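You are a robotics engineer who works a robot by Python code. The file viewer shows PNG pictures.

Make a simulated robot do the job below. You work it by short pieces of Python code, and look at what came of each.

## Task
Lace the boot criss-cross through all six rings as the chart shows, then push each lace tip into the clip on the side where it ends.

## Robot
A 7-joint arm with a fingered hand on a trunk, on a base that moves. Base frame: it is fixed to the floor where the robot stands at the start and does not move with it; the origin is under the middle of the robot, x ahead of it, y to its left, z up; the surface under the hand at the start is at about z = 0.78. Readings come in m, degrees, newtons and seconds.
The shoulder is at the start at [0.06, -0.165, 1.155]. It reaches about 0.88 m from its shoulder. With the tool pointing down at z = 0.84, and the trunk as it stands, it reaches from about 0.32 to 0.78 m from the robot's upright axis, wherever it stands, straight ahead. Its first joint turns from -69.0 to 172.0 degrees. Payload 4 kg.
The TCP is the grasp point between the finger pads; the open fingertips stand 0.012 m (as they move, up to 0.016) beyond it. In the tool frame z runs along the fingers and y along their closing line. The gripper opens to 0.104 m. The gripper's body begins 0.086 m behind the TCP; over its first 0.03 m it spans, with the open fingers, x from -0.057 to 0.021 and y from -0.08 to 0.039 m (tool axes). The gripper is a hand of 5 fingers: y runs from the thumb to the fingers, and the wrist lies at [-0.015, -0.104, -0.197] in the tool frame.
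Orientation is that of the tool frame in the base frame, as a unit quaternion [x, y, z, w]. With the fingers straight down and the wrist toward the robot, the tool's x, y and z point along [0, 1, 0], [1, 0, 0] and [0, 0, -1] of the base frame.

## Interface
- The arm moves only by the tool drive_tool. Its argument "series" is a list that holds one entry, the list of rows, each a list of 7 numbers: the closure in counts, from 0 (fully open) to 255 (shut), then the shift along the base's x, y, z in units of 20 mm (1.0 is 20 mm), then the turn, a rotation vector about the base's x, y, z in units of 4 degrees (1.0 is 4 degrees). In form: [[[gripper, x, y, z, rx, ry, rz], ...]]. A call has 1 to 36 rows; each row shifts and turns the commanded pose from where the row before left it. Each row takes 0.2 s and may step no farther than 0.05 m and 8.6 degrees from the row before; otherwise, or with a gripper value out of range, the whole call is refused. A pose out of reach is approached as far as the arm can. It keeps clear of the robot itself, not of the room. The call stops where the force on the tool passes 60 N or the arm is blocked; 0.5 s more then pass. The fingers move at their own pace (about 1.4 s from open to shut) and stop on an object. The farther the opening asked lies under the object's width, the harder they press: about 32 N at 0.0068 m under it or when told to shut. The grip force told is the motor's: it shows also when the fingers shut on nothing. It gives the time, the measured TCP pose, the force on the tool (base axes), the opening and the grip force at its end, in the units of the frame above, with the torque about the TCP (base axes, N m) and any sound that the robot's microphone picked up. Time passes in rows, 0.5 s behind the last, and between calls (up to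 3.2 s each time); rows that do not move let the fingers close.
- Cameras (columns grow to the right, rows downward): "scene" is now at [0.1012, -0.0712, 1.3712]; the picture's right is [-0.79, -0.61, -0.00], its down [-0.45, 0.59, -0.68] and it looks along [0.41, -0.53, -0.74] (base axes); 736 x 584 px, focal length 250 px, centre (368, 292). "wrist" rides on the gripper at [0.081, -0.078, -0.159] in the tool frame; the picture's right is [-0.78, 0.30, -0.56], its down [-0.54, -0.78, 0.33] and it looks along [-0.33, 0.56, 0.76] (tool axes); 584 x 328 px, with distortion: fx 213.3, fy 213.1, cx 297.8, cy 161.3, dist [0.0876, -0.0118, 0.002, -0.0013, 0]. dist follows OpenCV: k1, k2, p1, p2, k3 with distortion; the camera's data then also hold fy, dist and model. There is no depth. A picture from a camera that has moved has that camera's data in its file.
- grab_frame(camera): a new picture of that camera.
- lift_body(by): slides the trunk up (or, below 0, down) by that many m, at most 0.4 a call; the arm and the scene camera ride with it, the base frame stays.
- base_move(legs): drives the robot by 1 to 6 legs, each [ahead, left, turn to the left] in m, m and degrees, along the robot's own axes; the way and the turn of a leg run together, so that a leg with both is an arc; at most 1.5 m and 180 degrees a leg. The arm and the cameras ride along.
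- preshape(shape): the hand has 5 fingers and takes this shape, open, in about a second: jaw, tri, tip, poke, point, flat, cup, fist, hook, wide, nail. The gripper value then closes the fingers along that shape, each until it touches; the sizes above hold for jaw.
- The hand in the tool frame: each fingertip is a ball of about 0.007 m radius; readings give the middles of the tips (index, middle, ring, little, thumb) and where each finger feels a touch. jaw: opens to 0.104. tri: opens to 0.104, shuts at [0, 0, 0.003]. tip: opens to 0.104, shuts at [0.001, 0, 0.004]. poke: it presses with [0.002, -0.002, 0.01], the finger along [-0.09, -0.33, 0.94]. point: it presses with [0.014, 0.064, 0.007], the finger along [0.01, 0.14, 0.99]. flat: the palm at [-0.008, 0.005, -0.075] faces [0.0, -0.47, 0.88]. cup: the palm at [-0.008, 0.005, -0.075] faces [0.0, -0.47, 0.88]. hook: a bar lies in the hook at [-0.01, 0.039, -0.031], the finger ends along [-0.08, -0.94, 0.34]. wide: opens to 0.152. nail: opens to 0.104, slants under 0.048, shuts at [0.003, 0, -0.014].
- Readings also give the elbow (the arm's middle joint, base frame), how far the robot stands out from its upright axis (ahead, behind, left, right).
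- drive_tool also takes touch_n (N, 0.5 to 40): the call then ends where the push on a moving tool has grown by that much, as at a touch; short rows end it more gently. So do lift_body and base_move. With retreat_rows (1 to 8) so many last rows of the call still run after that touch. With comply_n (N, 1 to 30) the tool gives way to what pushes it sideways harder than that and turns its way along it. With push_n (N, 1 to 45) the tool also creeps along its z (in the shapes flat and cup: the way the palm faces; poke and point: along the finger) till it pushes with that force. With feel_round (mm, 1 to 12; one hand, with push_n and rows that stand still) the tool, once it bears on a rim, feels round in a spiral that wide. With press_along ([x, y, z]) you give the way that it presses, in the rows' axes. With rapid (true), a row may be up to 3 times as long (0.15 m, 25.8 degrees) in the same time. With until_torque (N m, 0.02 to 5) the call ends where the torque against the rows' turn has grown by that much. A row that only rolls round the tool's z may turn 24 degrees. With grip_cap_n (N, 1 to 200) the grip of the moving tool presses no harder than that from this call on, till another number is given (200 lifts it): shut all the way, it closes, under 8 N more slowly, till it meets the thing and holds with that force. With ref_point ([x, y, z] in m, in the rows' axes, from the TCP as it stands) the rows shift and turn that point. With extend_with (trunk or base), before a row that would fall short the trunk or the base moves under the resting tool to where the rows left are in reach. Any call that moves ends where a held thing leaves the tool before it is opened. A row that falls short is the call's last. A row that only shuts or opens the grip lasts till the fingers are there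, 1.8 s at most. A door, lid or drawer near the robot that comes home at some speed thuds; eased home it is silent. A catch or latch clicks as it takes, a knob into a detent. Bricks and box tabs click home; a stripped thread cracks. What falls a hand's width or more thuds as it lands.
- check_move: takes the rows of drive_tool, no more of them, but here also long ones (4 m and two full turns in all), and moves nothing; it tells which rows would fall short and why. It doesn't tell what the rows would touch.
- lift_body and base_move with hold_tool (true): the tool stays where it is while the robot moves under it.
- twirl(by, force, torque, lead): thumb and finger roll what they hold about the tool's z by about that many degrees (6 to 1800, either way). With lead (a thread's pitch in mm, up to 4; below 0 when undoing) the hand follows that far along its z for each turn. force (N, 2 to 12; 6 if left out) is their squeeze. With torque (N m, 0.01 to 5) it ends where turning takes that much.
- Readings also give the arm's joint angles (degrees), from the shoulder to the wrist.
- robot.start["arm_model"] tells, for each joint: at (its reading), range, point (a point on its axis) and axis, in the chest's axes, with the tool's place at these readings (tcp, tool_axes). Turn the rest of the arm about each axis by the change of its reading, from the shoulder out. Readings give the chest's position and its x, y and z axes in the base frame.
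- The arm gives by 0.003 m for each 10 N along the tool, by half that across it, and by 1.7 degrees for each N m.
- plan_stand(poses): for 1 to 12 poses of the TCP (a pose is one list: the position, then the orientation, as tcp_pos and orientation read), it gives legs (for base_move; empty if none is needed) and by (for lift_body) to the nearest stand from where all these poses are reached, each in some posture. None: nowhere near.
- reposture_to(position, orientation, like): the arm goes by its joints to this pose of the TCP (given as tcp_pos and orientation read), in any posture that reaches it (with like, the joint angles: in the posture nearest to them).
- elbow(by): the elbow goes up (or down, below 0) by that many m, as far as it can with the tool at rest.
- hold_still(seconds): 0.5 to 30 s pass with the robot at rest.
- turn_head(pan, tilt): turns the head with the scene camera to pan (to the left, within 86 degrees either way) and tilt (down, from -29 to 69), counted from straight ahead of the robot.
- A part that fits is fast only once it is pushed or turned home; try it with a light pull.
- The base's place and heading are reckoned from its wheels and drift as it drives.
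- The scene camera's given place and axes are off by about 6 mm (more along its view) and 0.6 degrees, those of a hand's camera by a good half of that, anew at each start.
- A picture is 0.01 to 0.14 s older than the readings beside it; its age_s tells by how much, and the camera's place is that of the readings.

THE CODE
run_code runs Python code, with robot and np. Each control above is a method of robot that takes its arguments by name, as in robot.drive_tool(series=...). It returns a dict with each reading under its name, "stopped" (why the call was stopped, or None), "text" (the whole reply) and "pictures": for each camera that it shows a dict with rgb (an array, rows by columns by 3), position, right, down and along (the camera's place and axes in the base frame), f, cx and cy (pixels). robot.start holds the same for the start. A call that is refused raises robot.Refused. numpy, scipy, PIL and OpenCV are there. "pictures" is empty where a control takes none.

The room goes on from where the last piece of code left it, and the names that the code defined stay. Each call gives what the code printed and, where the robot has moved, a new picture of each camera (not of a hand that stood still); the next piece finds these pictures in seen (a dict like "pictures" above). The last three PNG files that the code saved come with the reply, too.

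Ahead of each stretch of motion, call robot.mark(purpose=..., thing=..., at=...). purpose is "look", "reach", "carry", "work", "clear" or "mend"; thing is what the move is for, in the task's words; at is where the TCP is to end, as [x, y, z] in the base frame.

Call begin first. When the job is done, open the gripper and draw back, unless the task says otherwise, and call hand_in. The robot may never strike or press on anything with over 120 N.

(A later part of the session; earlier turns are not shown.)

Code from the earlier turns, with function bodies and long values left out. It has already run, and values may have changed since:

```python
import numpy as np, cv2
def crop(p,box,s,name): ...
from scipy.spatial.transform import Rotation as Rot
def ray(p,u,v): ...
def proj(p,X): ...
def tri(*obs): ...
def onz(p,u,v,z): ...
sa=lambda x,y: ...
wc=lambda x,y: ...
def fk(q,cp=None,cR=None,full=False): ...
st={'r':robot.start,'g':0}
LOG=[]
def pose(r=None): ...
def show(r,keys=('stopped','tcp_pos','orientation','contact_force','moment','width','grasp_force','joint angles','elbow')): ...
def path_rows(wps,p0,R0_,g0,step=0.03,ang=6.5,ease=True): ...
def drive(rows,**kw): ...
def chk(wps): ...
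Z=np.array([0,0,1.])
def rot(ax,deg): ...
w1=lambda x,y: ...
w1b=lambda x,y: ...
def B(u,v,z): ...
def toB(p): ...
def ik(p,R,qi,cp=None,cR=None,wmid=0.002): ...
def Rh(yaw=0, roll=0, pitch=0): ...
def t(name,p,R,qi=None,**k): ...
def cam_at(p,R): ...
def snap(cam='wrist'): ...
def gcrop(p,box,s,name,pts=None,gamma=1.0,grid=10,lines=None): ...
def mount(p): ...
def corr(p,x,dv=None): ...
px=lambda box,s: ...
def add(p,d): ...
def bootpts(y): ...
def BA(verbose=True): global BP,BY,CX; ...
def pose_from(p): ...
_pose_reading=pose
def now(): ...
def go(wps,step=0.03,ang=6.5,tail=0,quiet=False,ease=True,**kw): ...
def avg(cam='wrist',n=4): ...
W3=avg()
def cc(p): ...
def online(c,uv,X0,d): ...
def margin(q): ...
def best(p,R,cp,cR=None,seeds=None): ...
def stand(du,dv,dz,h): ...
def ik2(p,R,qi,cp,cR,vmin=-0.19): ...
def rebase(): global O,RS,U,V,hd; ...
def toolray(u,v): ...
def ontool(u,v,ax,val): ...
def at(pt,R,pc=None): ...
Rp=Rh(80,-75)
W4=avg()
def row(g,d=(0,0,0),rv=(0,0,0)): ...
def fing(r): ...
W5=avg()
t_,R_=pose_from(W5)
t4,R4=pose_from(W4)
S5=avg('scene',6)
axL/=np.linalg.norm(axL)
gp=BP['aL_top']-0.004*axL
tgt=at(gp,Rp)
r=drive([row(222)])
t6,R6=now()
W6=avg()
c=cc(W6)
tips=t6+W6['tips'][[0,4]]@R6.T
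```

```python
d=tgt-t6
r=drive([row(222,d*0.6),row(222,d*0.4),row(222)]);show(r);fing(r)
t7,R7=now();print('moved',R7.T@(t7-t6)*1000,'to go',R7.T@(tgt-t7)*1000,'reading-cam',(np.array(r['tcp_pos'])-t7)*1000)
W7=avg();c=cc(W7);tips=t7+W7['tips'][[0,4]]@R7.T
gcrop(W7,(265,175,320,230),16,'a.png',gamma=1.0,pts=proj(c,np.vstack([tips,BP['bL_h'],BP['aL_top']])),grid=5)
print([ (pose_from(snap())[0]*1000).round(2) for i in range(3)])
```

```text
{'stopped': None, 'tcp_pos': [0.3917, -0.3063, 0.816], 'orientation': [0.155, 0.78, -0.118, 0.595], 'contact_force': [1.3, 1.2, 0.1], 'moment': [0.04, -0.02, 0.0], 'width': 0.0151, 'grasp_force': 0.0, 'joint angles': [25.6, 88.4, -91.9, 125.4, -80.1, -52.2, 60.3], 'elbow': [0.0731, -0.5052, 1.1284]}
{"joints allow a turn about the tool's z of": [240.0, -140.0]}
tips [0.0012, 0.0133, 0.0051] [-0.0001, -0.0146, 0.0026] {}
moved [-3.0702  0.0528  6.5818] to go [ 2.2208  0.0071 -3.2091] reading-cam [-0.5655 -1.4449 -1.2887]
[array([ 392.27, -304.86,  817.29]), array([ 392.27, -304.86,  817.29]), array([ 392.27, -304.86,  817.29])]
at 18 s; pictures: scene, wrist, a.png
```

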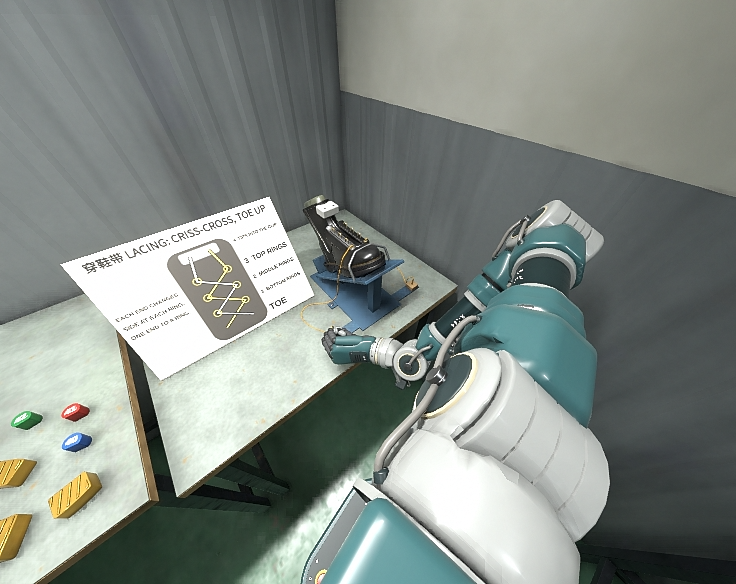

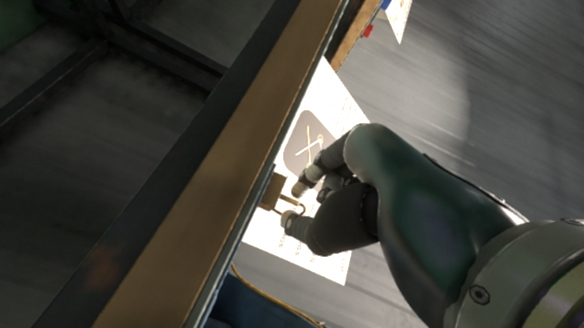

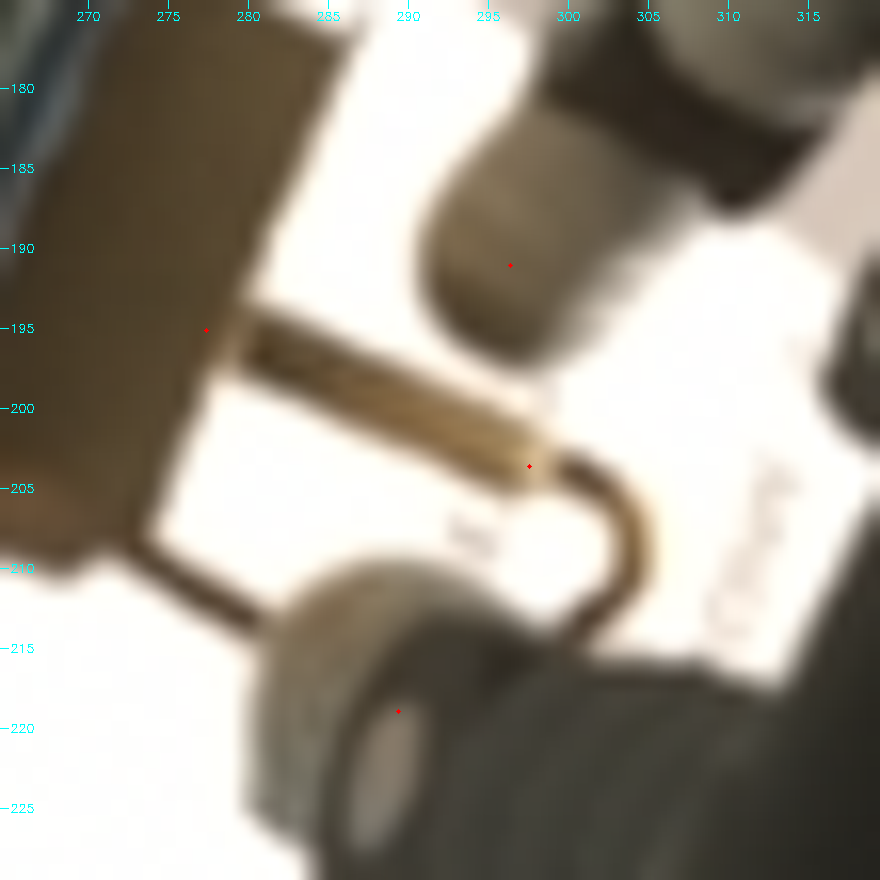

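```python
def ray_tool(uv):
    c=cc(W3);o,d=ray(c,*uv);t_,R=c['tool'];return R.T@(o-t_),R.T@d
def ontool(uv,ax=1,val=0.0):
    o,d=ray_tool(uv);return o+d*(val-o[ax])/d[ax]
for nm,W in (('W4',W4),('W6',W6),('W7',W7)):
    tt,RR=pose_from(W);print(nm,RR.T@(BP['aL_top']-tt))
print('top from picture',[ontool((298.6,203.2),1,y) for y in (-0.0005,0.0005,0.0015)])
est=np.mean([t7,np.array(st['r']['tcp_pos']),t4+np.array([0,0,-0.001])+d],0);print(est,R7.T@(BP['aL_top']-est))
CMD=[est.copy(),R7.copy()]
def drive(rows,**kw):
    r=robot.drive_tool(series=[rows],**kw);st['r']=r;st['g']=rows[-1][0];LOG.append(r)
    if r['stopped'] or 'push_n' in kw or 'comply_n' in kw or 'feel_round' in kw:
        CMD[0],CMD[1]=_pose_reading(r)
    else:
        for w in rows:
            CMD[0]=CMD[0]+np.array(w[1:4])*0.02;CMD[1]=Rot.from_rotvec(np.radians(np.array(w[4:7])*4)).as_matrix()@CMD[1]
    return r
def go(wps,step=0.03,ang=6.5,tail=0,quiet=False,ease=True,**kw):
    rows=path_rows(wps,CMD[0],CMD[1],st['g'],step,ang,ease)
    rows+= [[rows[-1][0],0,0,0,0,0,0]]*tail
    while rows:
        r=drive(rows[:36],**kw);rows=rows[36:]
        if r['stopped']: break
    if not quiet: show(r);print('reading-cmd mm',((np.array(r['tcp_pos'])-CMD[0])*1000).round(1))
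    return r
def chk(wps):
    rows=path_rows(wps,CMD[0],CMD[1],st['g'],0.08,16)
    return robot.check_move(series=[rows[:36]])['text'].split('fingertips')[0]
```

```text
W4 [-0.0018  0.0005  0.0024]
W6 [-0.0043  0.0001  0.0059]
W7 [-0.0012  0.0001 -0.0007]
top from picture [array([-0.0005, -0.0005, -0.0035]), array([-0.0016,  0.0005, -0.0015]), array([-0.0027,  0.0015,  0.0005])]
[ 0.3921 -0.3055  0.8166] [-0.0019  0.0007 -0.001 ]
at 18 s; pictures: none, as the robot has not moved
```

```python
d=R7@np.array([0.0015,0.0006,-0.0033])
r=drive([row(222,d*0.6),row(222,d*0.4),row(222),row(222),row(255),row(255)],grip_cap_n=4);show(r);fing(r)
W8=avg();t8,R8=pose_from(W8);c=cc(W8);tips=t8+W8['tips'][[0,4]]@R8.T
print('cam-cmd',R8.T@(t8-CMD[0])*1000,'top',R8.T@(BP['aL_top']-t8),'F',R8.T@np.array(r['mean force']))
gcrop(W8,(265,175,320,230),16,'a.png',gamma=0.8,pts=proj(c,np.vstack([tips,BP['bL_h'],BP['aL_top']])),grid=5)
```

```text
{'stopped': None, 'tcp_pos': [0.3874, -0.3025, 0.8158], 'orientation': [0.155, 0.78, -0.118, 0.595], 'contact_force': [-2.7, 2.2, 0.6], 'moment': [0.02, 0.02, 0.0], 'width': 0.0, 'grasp_force': 4.0, 'joint angles': [25.2, 88.2, -92.3, 125.7, -80.2, -52.8, 59.9], 'elbow': [0.0718, -0.5048, 1.127]}
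{'mean force': [-1.15, 0.6, 0.34], 'touch': [[0.0011, 0.0011, 0.0071], None, None, None, [-0.0003, -0.0027, 0.0073]], "joints allow a turn about the tool's z of": [240.0, -140.0]}
tips [0.0022, 0.0048, 0.0039] [0.0, -0.0062, 0.0031] {'touch': [[0.0011, 0.0011, 0.0071], None, None, None, [-0.0003, -0.0027, 0.0073]]}
cam-cmd [ 1.5168  1.4061 -1.2572] top [-0.0049 -0.0013  0.0036] F [ 0.0096  0.118  -1.3357]
at 20 s; pictures: scene, wrist, a.png
```

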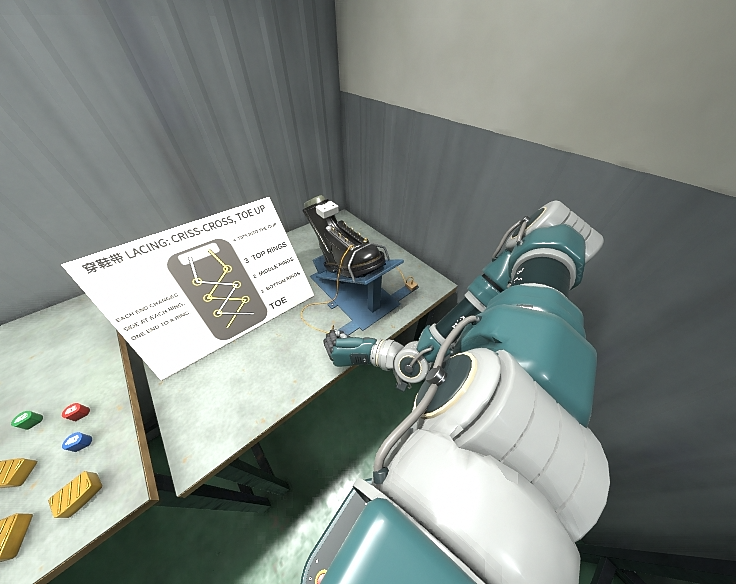

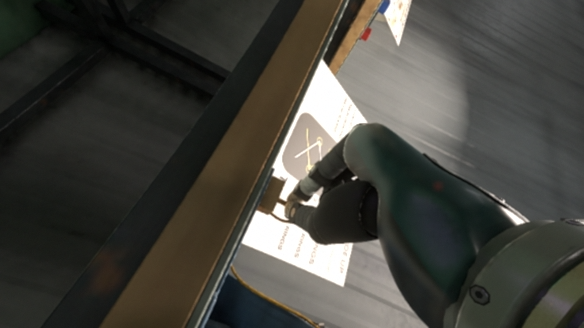

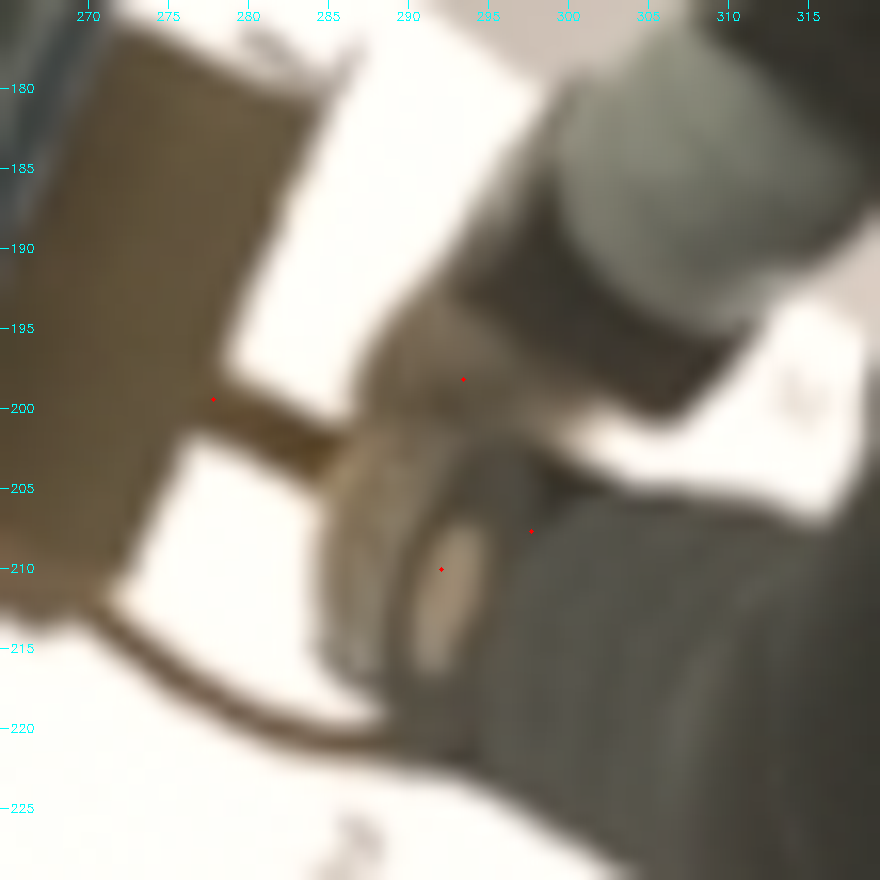

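```python
d=R8@np.array([0.0,-0.0005,0.0035])
r=drive([row(232),row(232,d*0.6),row(232,d*0.4),row(232),row(232)]);show(r);fing(r)
W9=avg();t9,R9=pose_from(W9);print('cam-cmd',R9.T@(t9-CMD[0])*1000,'top',R9.T@(BP['aL_top']-t9))
c=cc(W9);tips=t9+W9['tips'][[0,4]]@R9.T
gcrop(W9,(265,175,320,230),16,'a.png',gamma=0.8,pts=proj(c,np.vstack([tips,BP['bL_h'],BP['aL_top']])),grid=5)
r=drive([row(255),row(255),row(255)],grip_cap_n=3);show(r);fing(r)
W10=avg();t10,R10=pose_from(W10);c=cc(W10);tips=t10+W10['tips'][[0,4]]@R10.T
print('cam-cmd',R10.T@(t10-CMD[0])*1000,'top',R10.T@(BP['aL_top']-t10),'F',R10.T@np.array(r['mean force']))
gcrop(W10,(265,175,320,230),16,'b.png',gamma=0.8,pts=proj(c,np.vstack([tips,BP['bL_h'],BP['aL_top']])),grid=5)
```

```text
{'stopped': None, 'tcp_pos': [0.3933, -0.3042, 0.8153], 'orientation': [0.155, 0.78, -0.118, 0.595], 'contact_force': [-0.5, -0.2, 1.3], 'moment': [-0.01, 0.01, -0.01], 'width': 0.0104, 'grasp_force': 0.0, 'joint angles': [25.5, 88.1, -91.7, 125.2, -80.0, -52.2, 60.2], 'elbow': [0.0729, -0.5041, 1.1269]}
{'mean force': [-0.31, -0.02, -0.31], "joints allow a turn about the tool's z of": [240.0, -140.0]}
tips [0.0017, 0.0128, 0.0041] [-0.0002, -0.012, 0.0024] {}
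cam-cmd [ 1.1619  0.9952 -0.2032] top [-0.0045 -0.0004 -0.001 ]
{'stopped': None, 'tcp_pos': [0.3932, -0.3041, 0.8153], 'orientation': [0.155, 0.78, -0.118, 0.595], 'contact_force': [1.0, 0.5, 1.1], 'moment': [0.01, -0.03, 0.01], 'width': 0.002, 'grasp_force': 2.5, 'joint angles': [25.5, 88.1, -91.8, 125.2, -80.0, -52.2, 60.2], 'elbow': [0.0729, -0.5041, 1.1269]}
{'mean force': [-0.28, -0.1, 0.18], 'touch': [[0.0012, 0.0027, 0.0041], None, None, None, [0.0, -0.0012, 0.0024]], "joints allow a turn about the tool's z of": [240.0, -140.0]}
tips [0.0016, 0.0078, 0.0049] [-0.0001, -0.0077, 0.0032] {'touch': [[0.0012, 0.0027, 0.0041], None, None, None, [0.0, -0.0012, 0.0024]]}
cam-cmd [ 1.1904  1.0555 -0.3348] top [-0.0046 -0.0004 -0.0008] F [-0.1157 -0.1991 -0.2603]
at 24 s; pictures: scene, wrist, a.png, b.png
```

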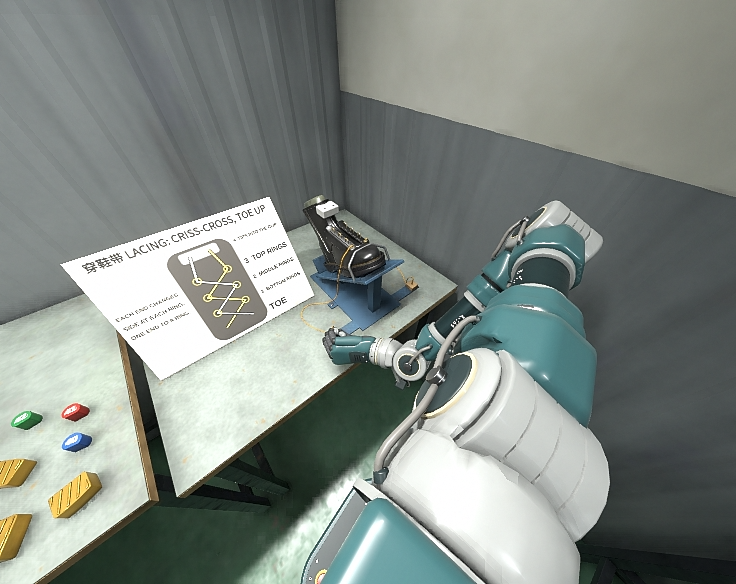

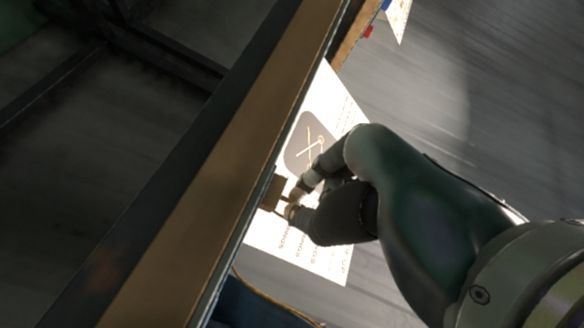

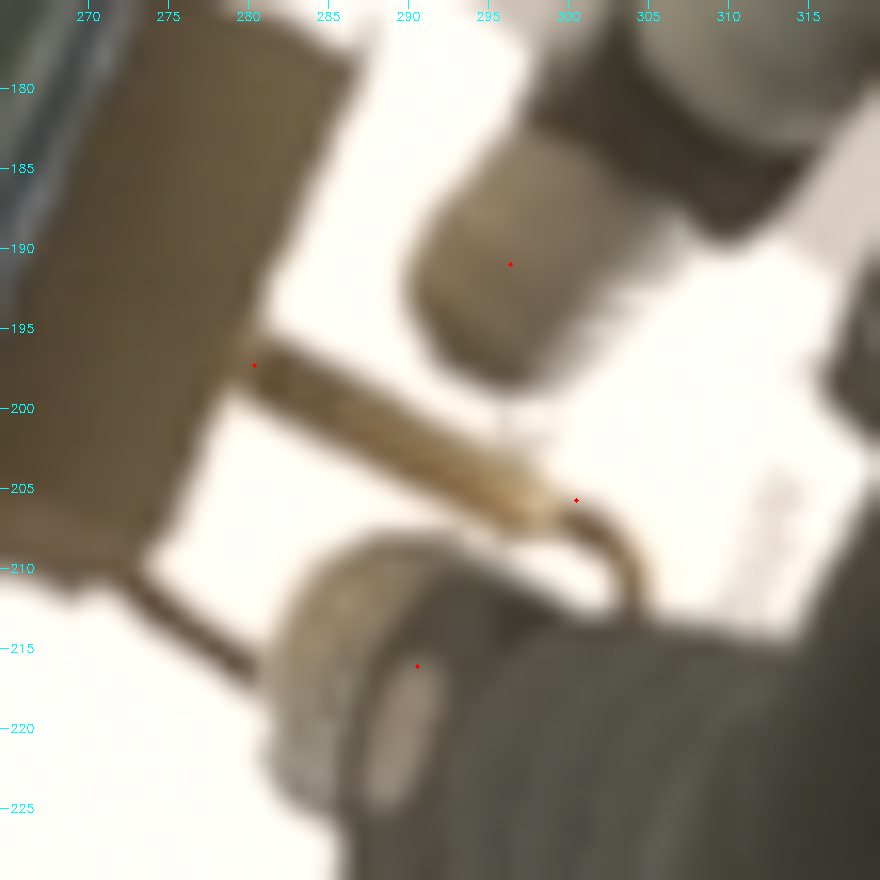

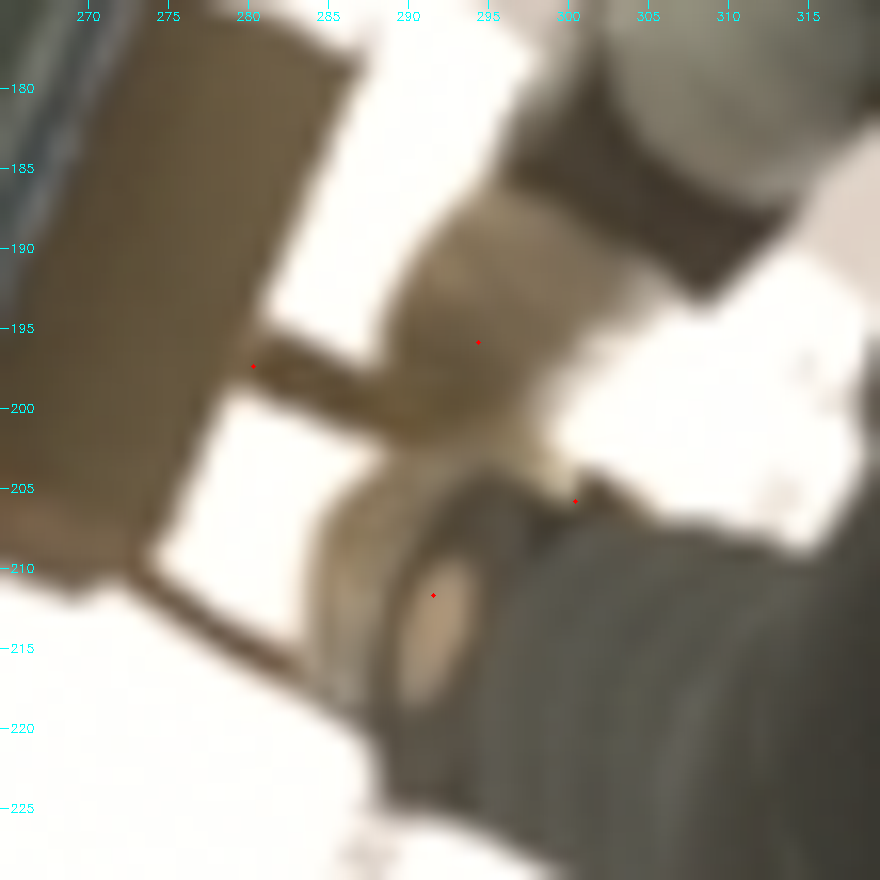

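```python
robot.mark(purpose='carry',thing='left lace tip',at=list(CMD[0]+0.06*Z))
p0=CMD[0].copy();R0c=CMD[1].copy()
r=go([(p0+0.018*Z,R0c,255),(p0+0.06*Z,R0c,255)],step=0.008,grip_cap_n=4);fing(r)
W11=avg()
gcrop(W11,(250,170,320,230),14,'a.png',gamma=0.8,grid=5)
print(ontool((299.7,204.6),1,0.0008))
```

```text
{'stopped': None, 'tcp_pos': [0.3912, -0.3042, 0.8742], 'orientation': [0.155, 0.78, -0.118, 0.595], 'contact_force': [-0.1, 0.4, 0.3], 'moment': [0.0, -0.01, -0.02], 'width': 0.0003, 'grasp_force': 4.1, 'joint angles': [27.3, 97.0, -88.4, 134.4, -75.7, -48.3, 58.6], 'elbow': [0.05, -0.5029, 1.174]}
{'touch': [[0.0008, 0.0027, 0.0044], None, None, None, [0.0002, -0.0013, 0.0023]], "joints allow a turn about the tool's z of": [250.0, -50.0]}
reading-cmd mm [-0.8  1.1 -0.9]
tips [0.0026, 0.0082, 0.0043] [0.0005, -0.0072, 0.0034] {'touch': [[0.0008, 0.0027, 0.0044], None, None, None, [0.0002, -0.0013, 0.0023]]}
[-0.0041  0.0008  0.0003]
at 26 s; pictures: scene, wrist, a.png
```

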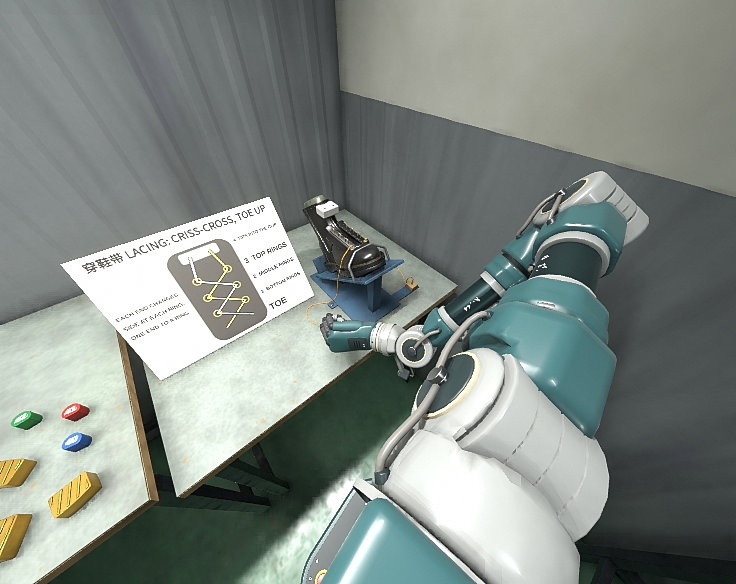

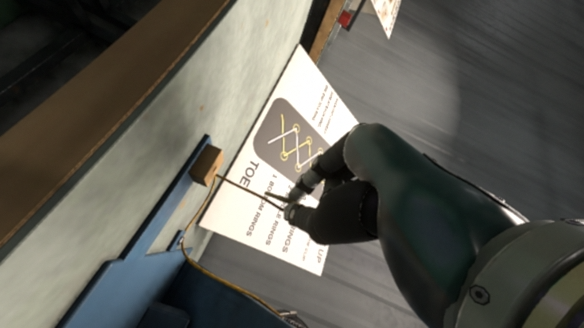

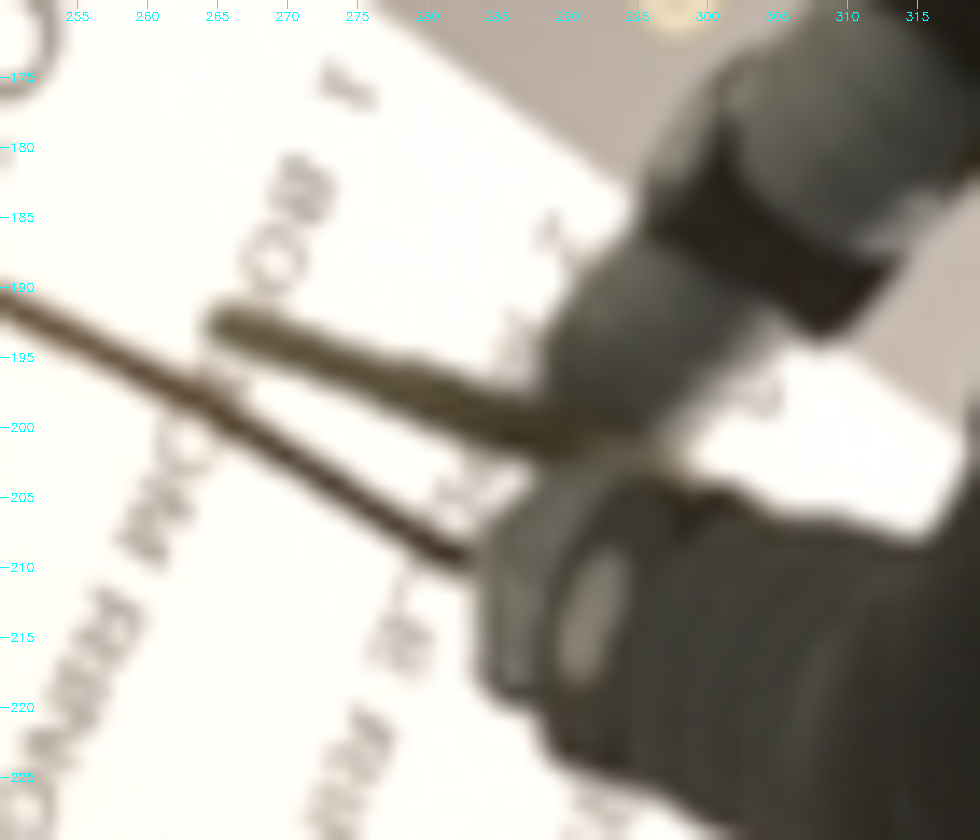

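```python
def onplane(uv,p0,n):
    o,d=ray_tool(uv);return o+d*((p0-o)@n)/(d@n)
def touchinfo(rs):
    T=np.array([[r['touch'][0],r['touch'][4]] for r in rs]).mean(0);n=T[0]-T[1];return T.mean(0),n/np.linalg.norm(n),np.linalg.norm(n)
g0,n,dia=touchinfo([LOG[-1],LOG[-2]]);print(g0,n,dia)
cg=cc(W11);tt,RR=cg['tool'];print('grip px',proj(cg,tt+RR@g0))
for nn in (n,np.array([0,1.,0]),np.array([0.1,0.95,0.3])):
    f=onplane((264.3,192.2),g0,nn);m=onplane((285,199.4),g0,nn);dd=(f-m)/np.linalg.norm(f-m);print(f,np.linalg.norm(f-g0),dd,np.degrees(np.arctan2(dd[0],dd[2])))
S11=avg('scene',6);gcrop(S11,(305,300,355,360),16,'b.png',gamma=0.9)
```

```text
[0.0006 0.0007 0.0033] [0.2011 0.8828 0.4246] 0.004474650824366076
grip px [[293.8518 202.8555]]
[ 0.0306 -0.0055  0.0019] 0.03071704683661286 [ 0.9778 -0.207  -0.0328] 91.9206078141483
[0.0262 0.0007 0.0158] 0.028520617413145852 [0.8871 0.     0.4615] 62.51342701217416
[ 0.0291 -0.0033  0.0067] 0.029028082835664132 [ 0.9807 -0.1448  0.1315] 82.3604701358184
at 26 s; pictures: b.png
```

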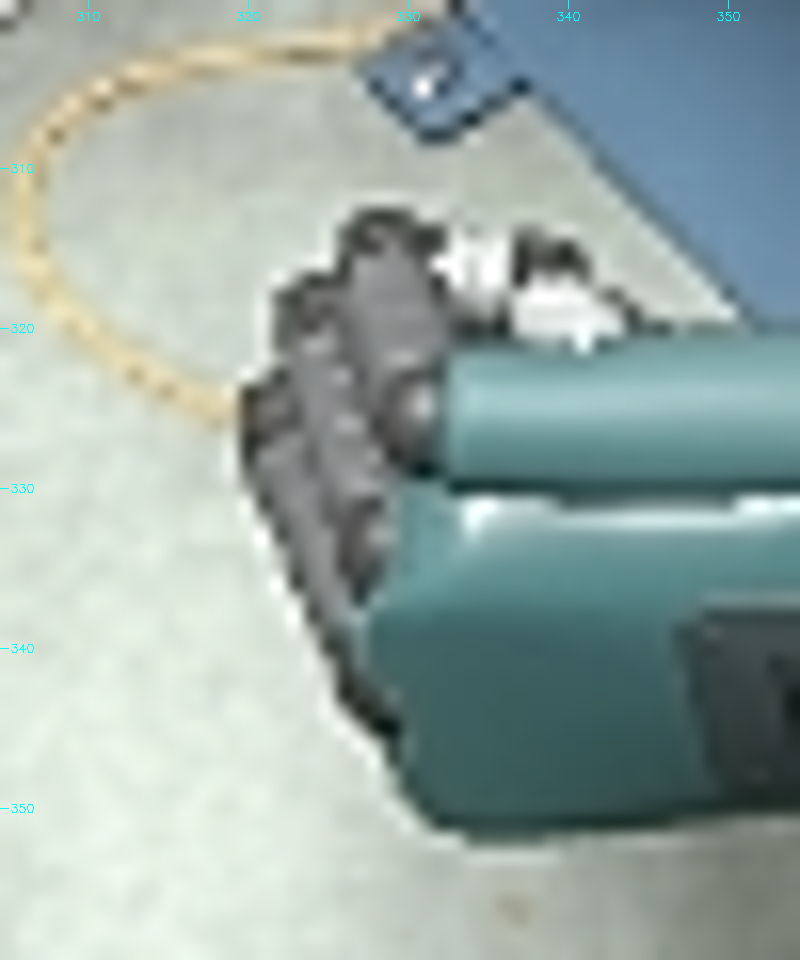

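```python
wps=[(B(-0.025,0.15,0.98),Rh(60,-50),255),(B(0.006,0.08,1.06),Rh(25,-10),255),(B(0.008,0.01,1.08),Rh(0,15),255)]
print(chk(wps))
robot.mark(purpose='carry',thing='left lace tip to the bottom right ring',at=list(wps[-1][0]))
r=go(wps,step=0.025,ang=6,tail=1);fing(r)
W12=avg();S12=avg('scene',8)
gcrop(W12,(160,120,330,260),6,'a.png',gamma=0.7)
tt,RR=pose_from(W12);uv=proj(S12,tt)[0];print(uv)
gcrop(S12,(int(uv[0])-30,int(uv[1])-25,int(uv[0])+25,int(uv[1])+25),18,'b.png',gamma=0.8,grid=5)
gcrop(S12,(290,170,430,350),6,'c.png',gamma=0.8)
```

```text
would fall short: row 2 (row 2: joint 4 at its end (1 is at the shoulder); short by 0.009 m and 3.0 degrees; another posture of the arm reaches the last pose; with extend_with the robot looks for a place from which the rows are in reach)

{'stopped': None, 'tcp_pos': [0.4234, -0.312, 0.9394], 'orientation': [0.26, 0.829, -0.14, 0.476], 'contact_force': [-0.6, 0.8, 0.0], 'moment': [-0.01, 0.01, 0.0], 'width': 0.0003, 'grasp_force': 4.0, 'joint angles': [32.9, 103.9, -67.5, 144.1, -20.4, -37.4, 37.8], 'elbow': [0.0297, -0.501, 1.2121]}
{'touch': [[0.001, 0.0027, 0.0039], None, None, None, [-0.0009, -0.0016, 0.003]], 'out of reach, approached as far as the arm can': 'row 4 (row 4: joint 4 at its end (1 is at the shoulder); short by 0.006 m and 2.0 degrees)', "joints allow a turn about the tool's z of": [220.0, -180.0]}
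reading-cmd mm [ -18.5  147.  -140.6]
tips [0.0026, 0.0082, 0.0043] [0.0005, -0.0072, 0.0034] {'touch': [[0.001, 0.0027, 0.0039], None, None, None, [-0.0009, -0.0016, 0.003]]}
[321.826  294.9727]
at 28 s; pictures: scene, wrist, a.png, b.png, c.png
```

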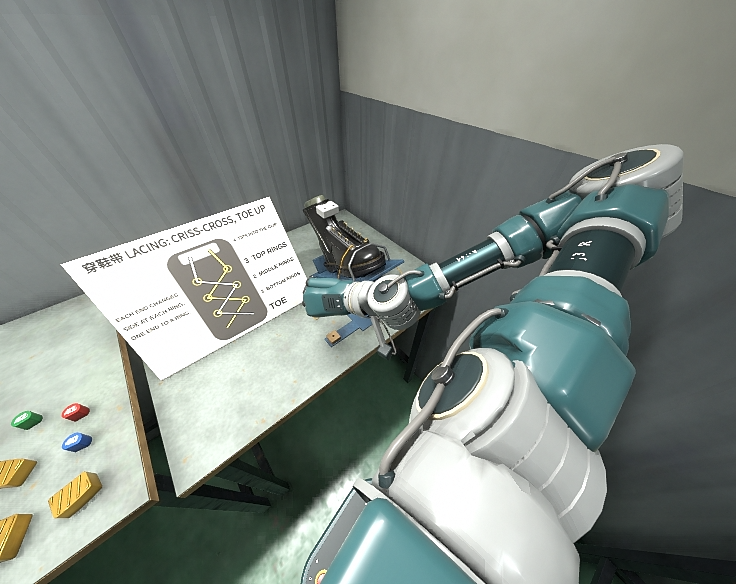

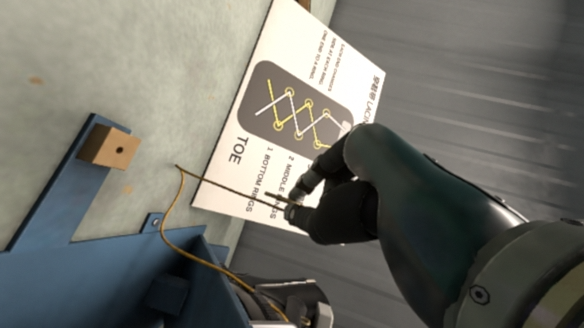

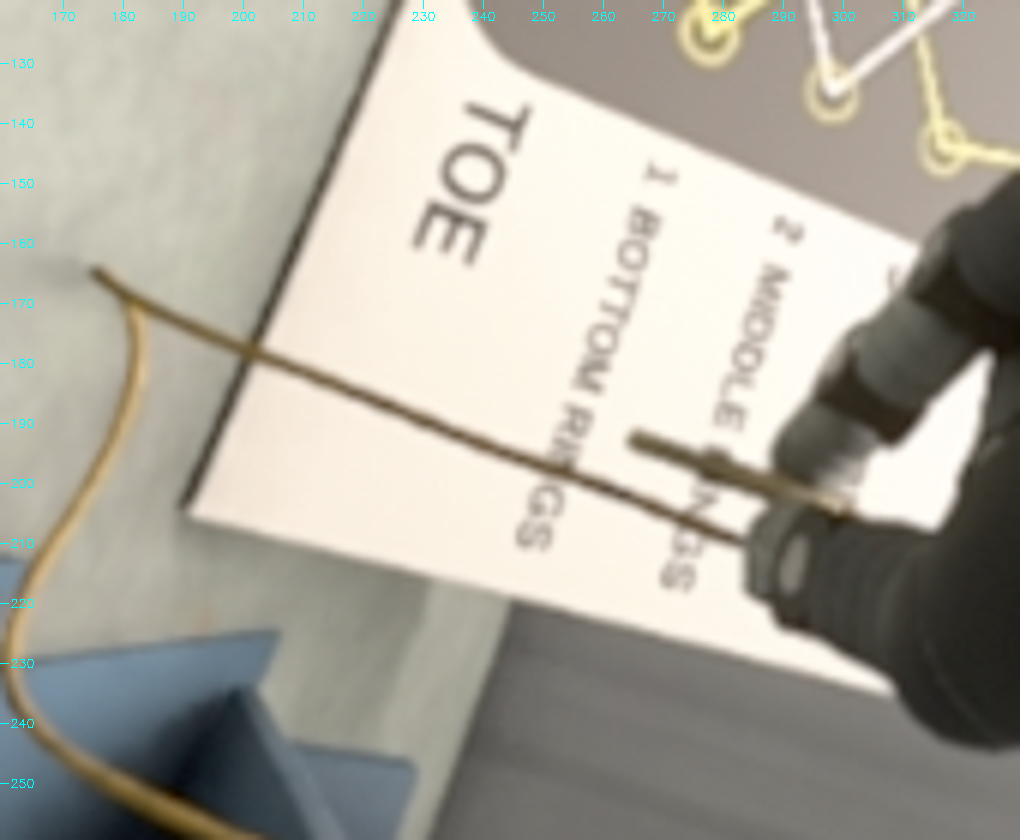

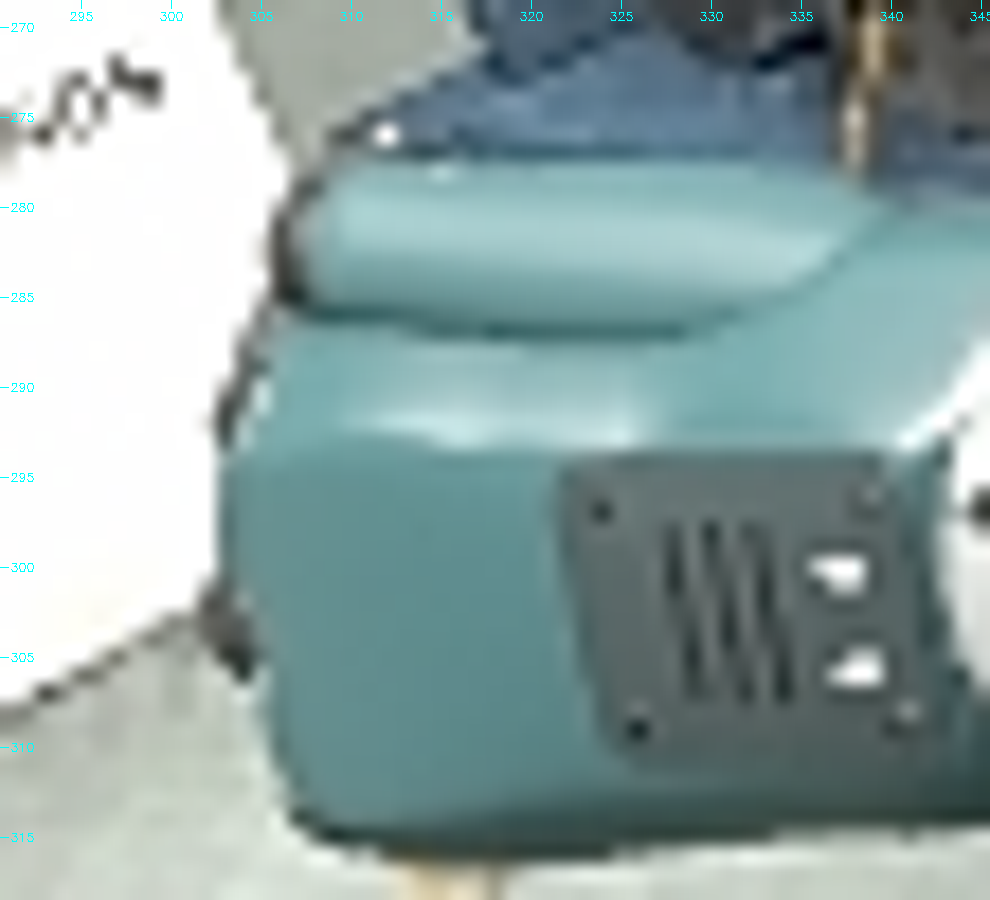

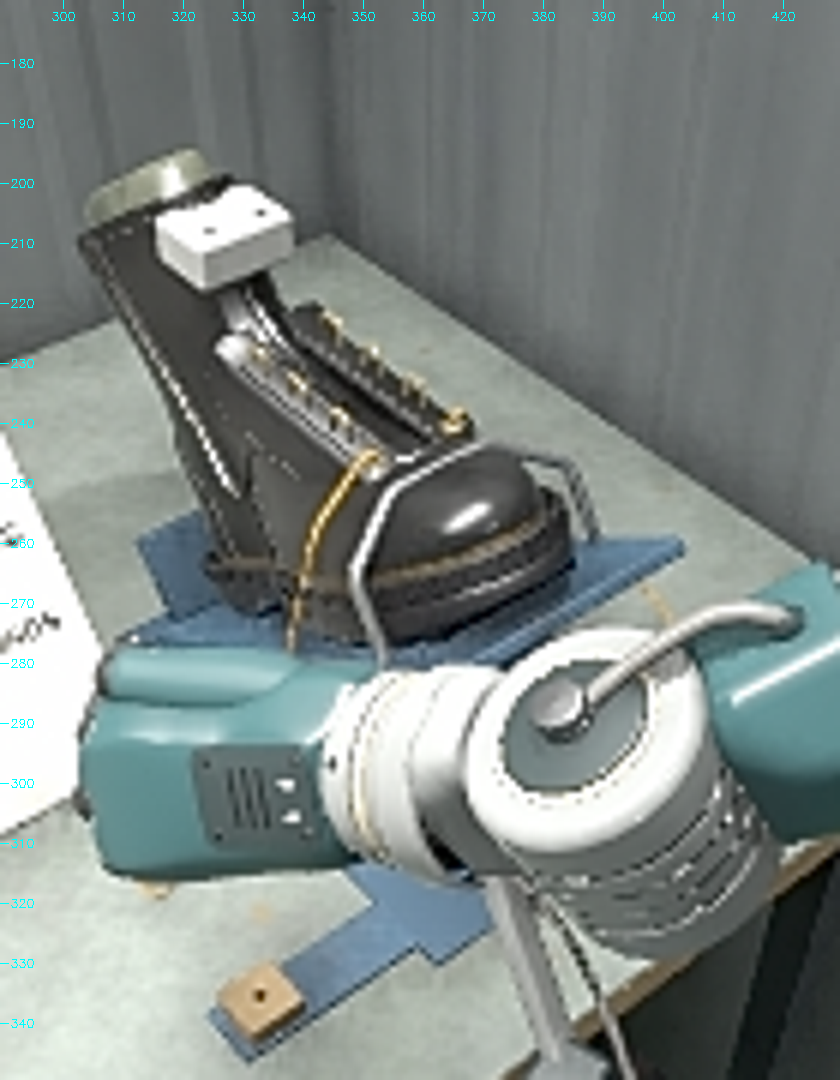

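```python
def anchor():
    a_,Ra=_pose_reading(st['r']);b_,Rb=now();CMD[0]=(a_+b_)/2;CMD[1]=Rot.from_matrix([Ra,Rb]).mean().as_matrix()
def drive(rows,**kw):
    r=robot.drive_tool(series=[rows],**kw);st['r']=r;st['g']=rows[-1][0];LOG.append(r)
    short=any('out of reach' in k for k in r)
    if short: r['stopped']=r['stopped'] or 'short'
    if r['stopped'] or 'push_n' in kw or 'comply_n' in kw or 'feel_round' in kw: anchor()
    else:
        for w in rows:
            CMD[0]=CMD[0]+np.array(w[1:4])*0.02;CMD[1]=Rot.from_rotvec(np.radians(np.array(w[4:7])*4)).as_matrix()@CMD[1]
    return r
def go(wps,step=0.03,ang=6.5,tail=0,quiet=False,ease=True,**kw):
    rows=path_rows(wps,CMD[0],CMD[1],st['g'],step,ang,ease)
    rows+= [[rows[-1][0],0,0,0,0,0,0]]*tail
    tx=robot.check_move(series=[rows[:36]])['text']
    if 'fall short' in tx: raise RuntimeError(tx.split('fingertips')[0])
    while rows:
        r=drive(rows[:36],**kw);rows=rows[36:]
        if r['stopped']: break
    if not quiet: show(r);print('reading-cmd mm',((np.array(r['tcp_pos'])-CMD[0])*1000).round(1),'at',toB(CMD[0]))
    return r
anchor();print(toB(CMD[0]))
wps=[(B(0.005,0.14,0.99),Rh(60,-40),255),(B(0.01,0.08,1.06),Rh(25,-5),255),(B(0.008,0.01,1.08),Rh(0,15),255)]
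r=go(wps,step=0.025,ang=6,tail=1);fing(r)
W12=avg();S12=avg('scene',8)
gcrop(W12,(160,120,330,260),6,'a.png',gamma=0.7)
tt,RR=pose_from(W12);uv=proj(S12,tt)[0];print(uv)
gcrop(S12,(int(uv[0])-30,int(uv[1])-25,int(uv[0])+25,int(uv[1])+25),18,'b.png',gamma=0.8,grid=5)
gcrop(S12,(290,170,430,350),6,'c.png',gamma=0.8)
```

```text
[-0.042   0.1497  0.9394]
{'stopped': None, 'tcp_pos': [0.4415, -0.4601, 1.0799], 'orientation': [0.775, 0.619, 0.098, -0.085], 'contact_force': [-0.6, -0.2, -0.4], 'moment': [0.0, -0.02, 0.0], 'width': 0.0003, 'grasp_force': 3.3, 'joint angles': [31.4, 114.5, -31.3, 103.8, 115.4, -48.7, 16.4], 'elbow': [0.0053, -0.4801, 1.2788]}
{'touch': [[0.0012, 0.0027, 0.0042], None, None, None, [0.0, -0.0011, 0.0029]], "joints allow a turn about the tool's z of": [180.0, -100.0]}
reading-cmd mm [-0.4 -1.1 -0.1] at [0.008 0.01  1.08 ]
tips [0.0026, 0.0082, 0.0043] [0.0005, -0.0072, 0.0034] {'touch': [[0.0012, 0.0027, 0.0042], None, None, None, [0.0, -0.0011, 0.0029]]}
[353.7014 211.283 ]
at 33 s; pictures: scene, wrist, a.png, b.png, c.png
```

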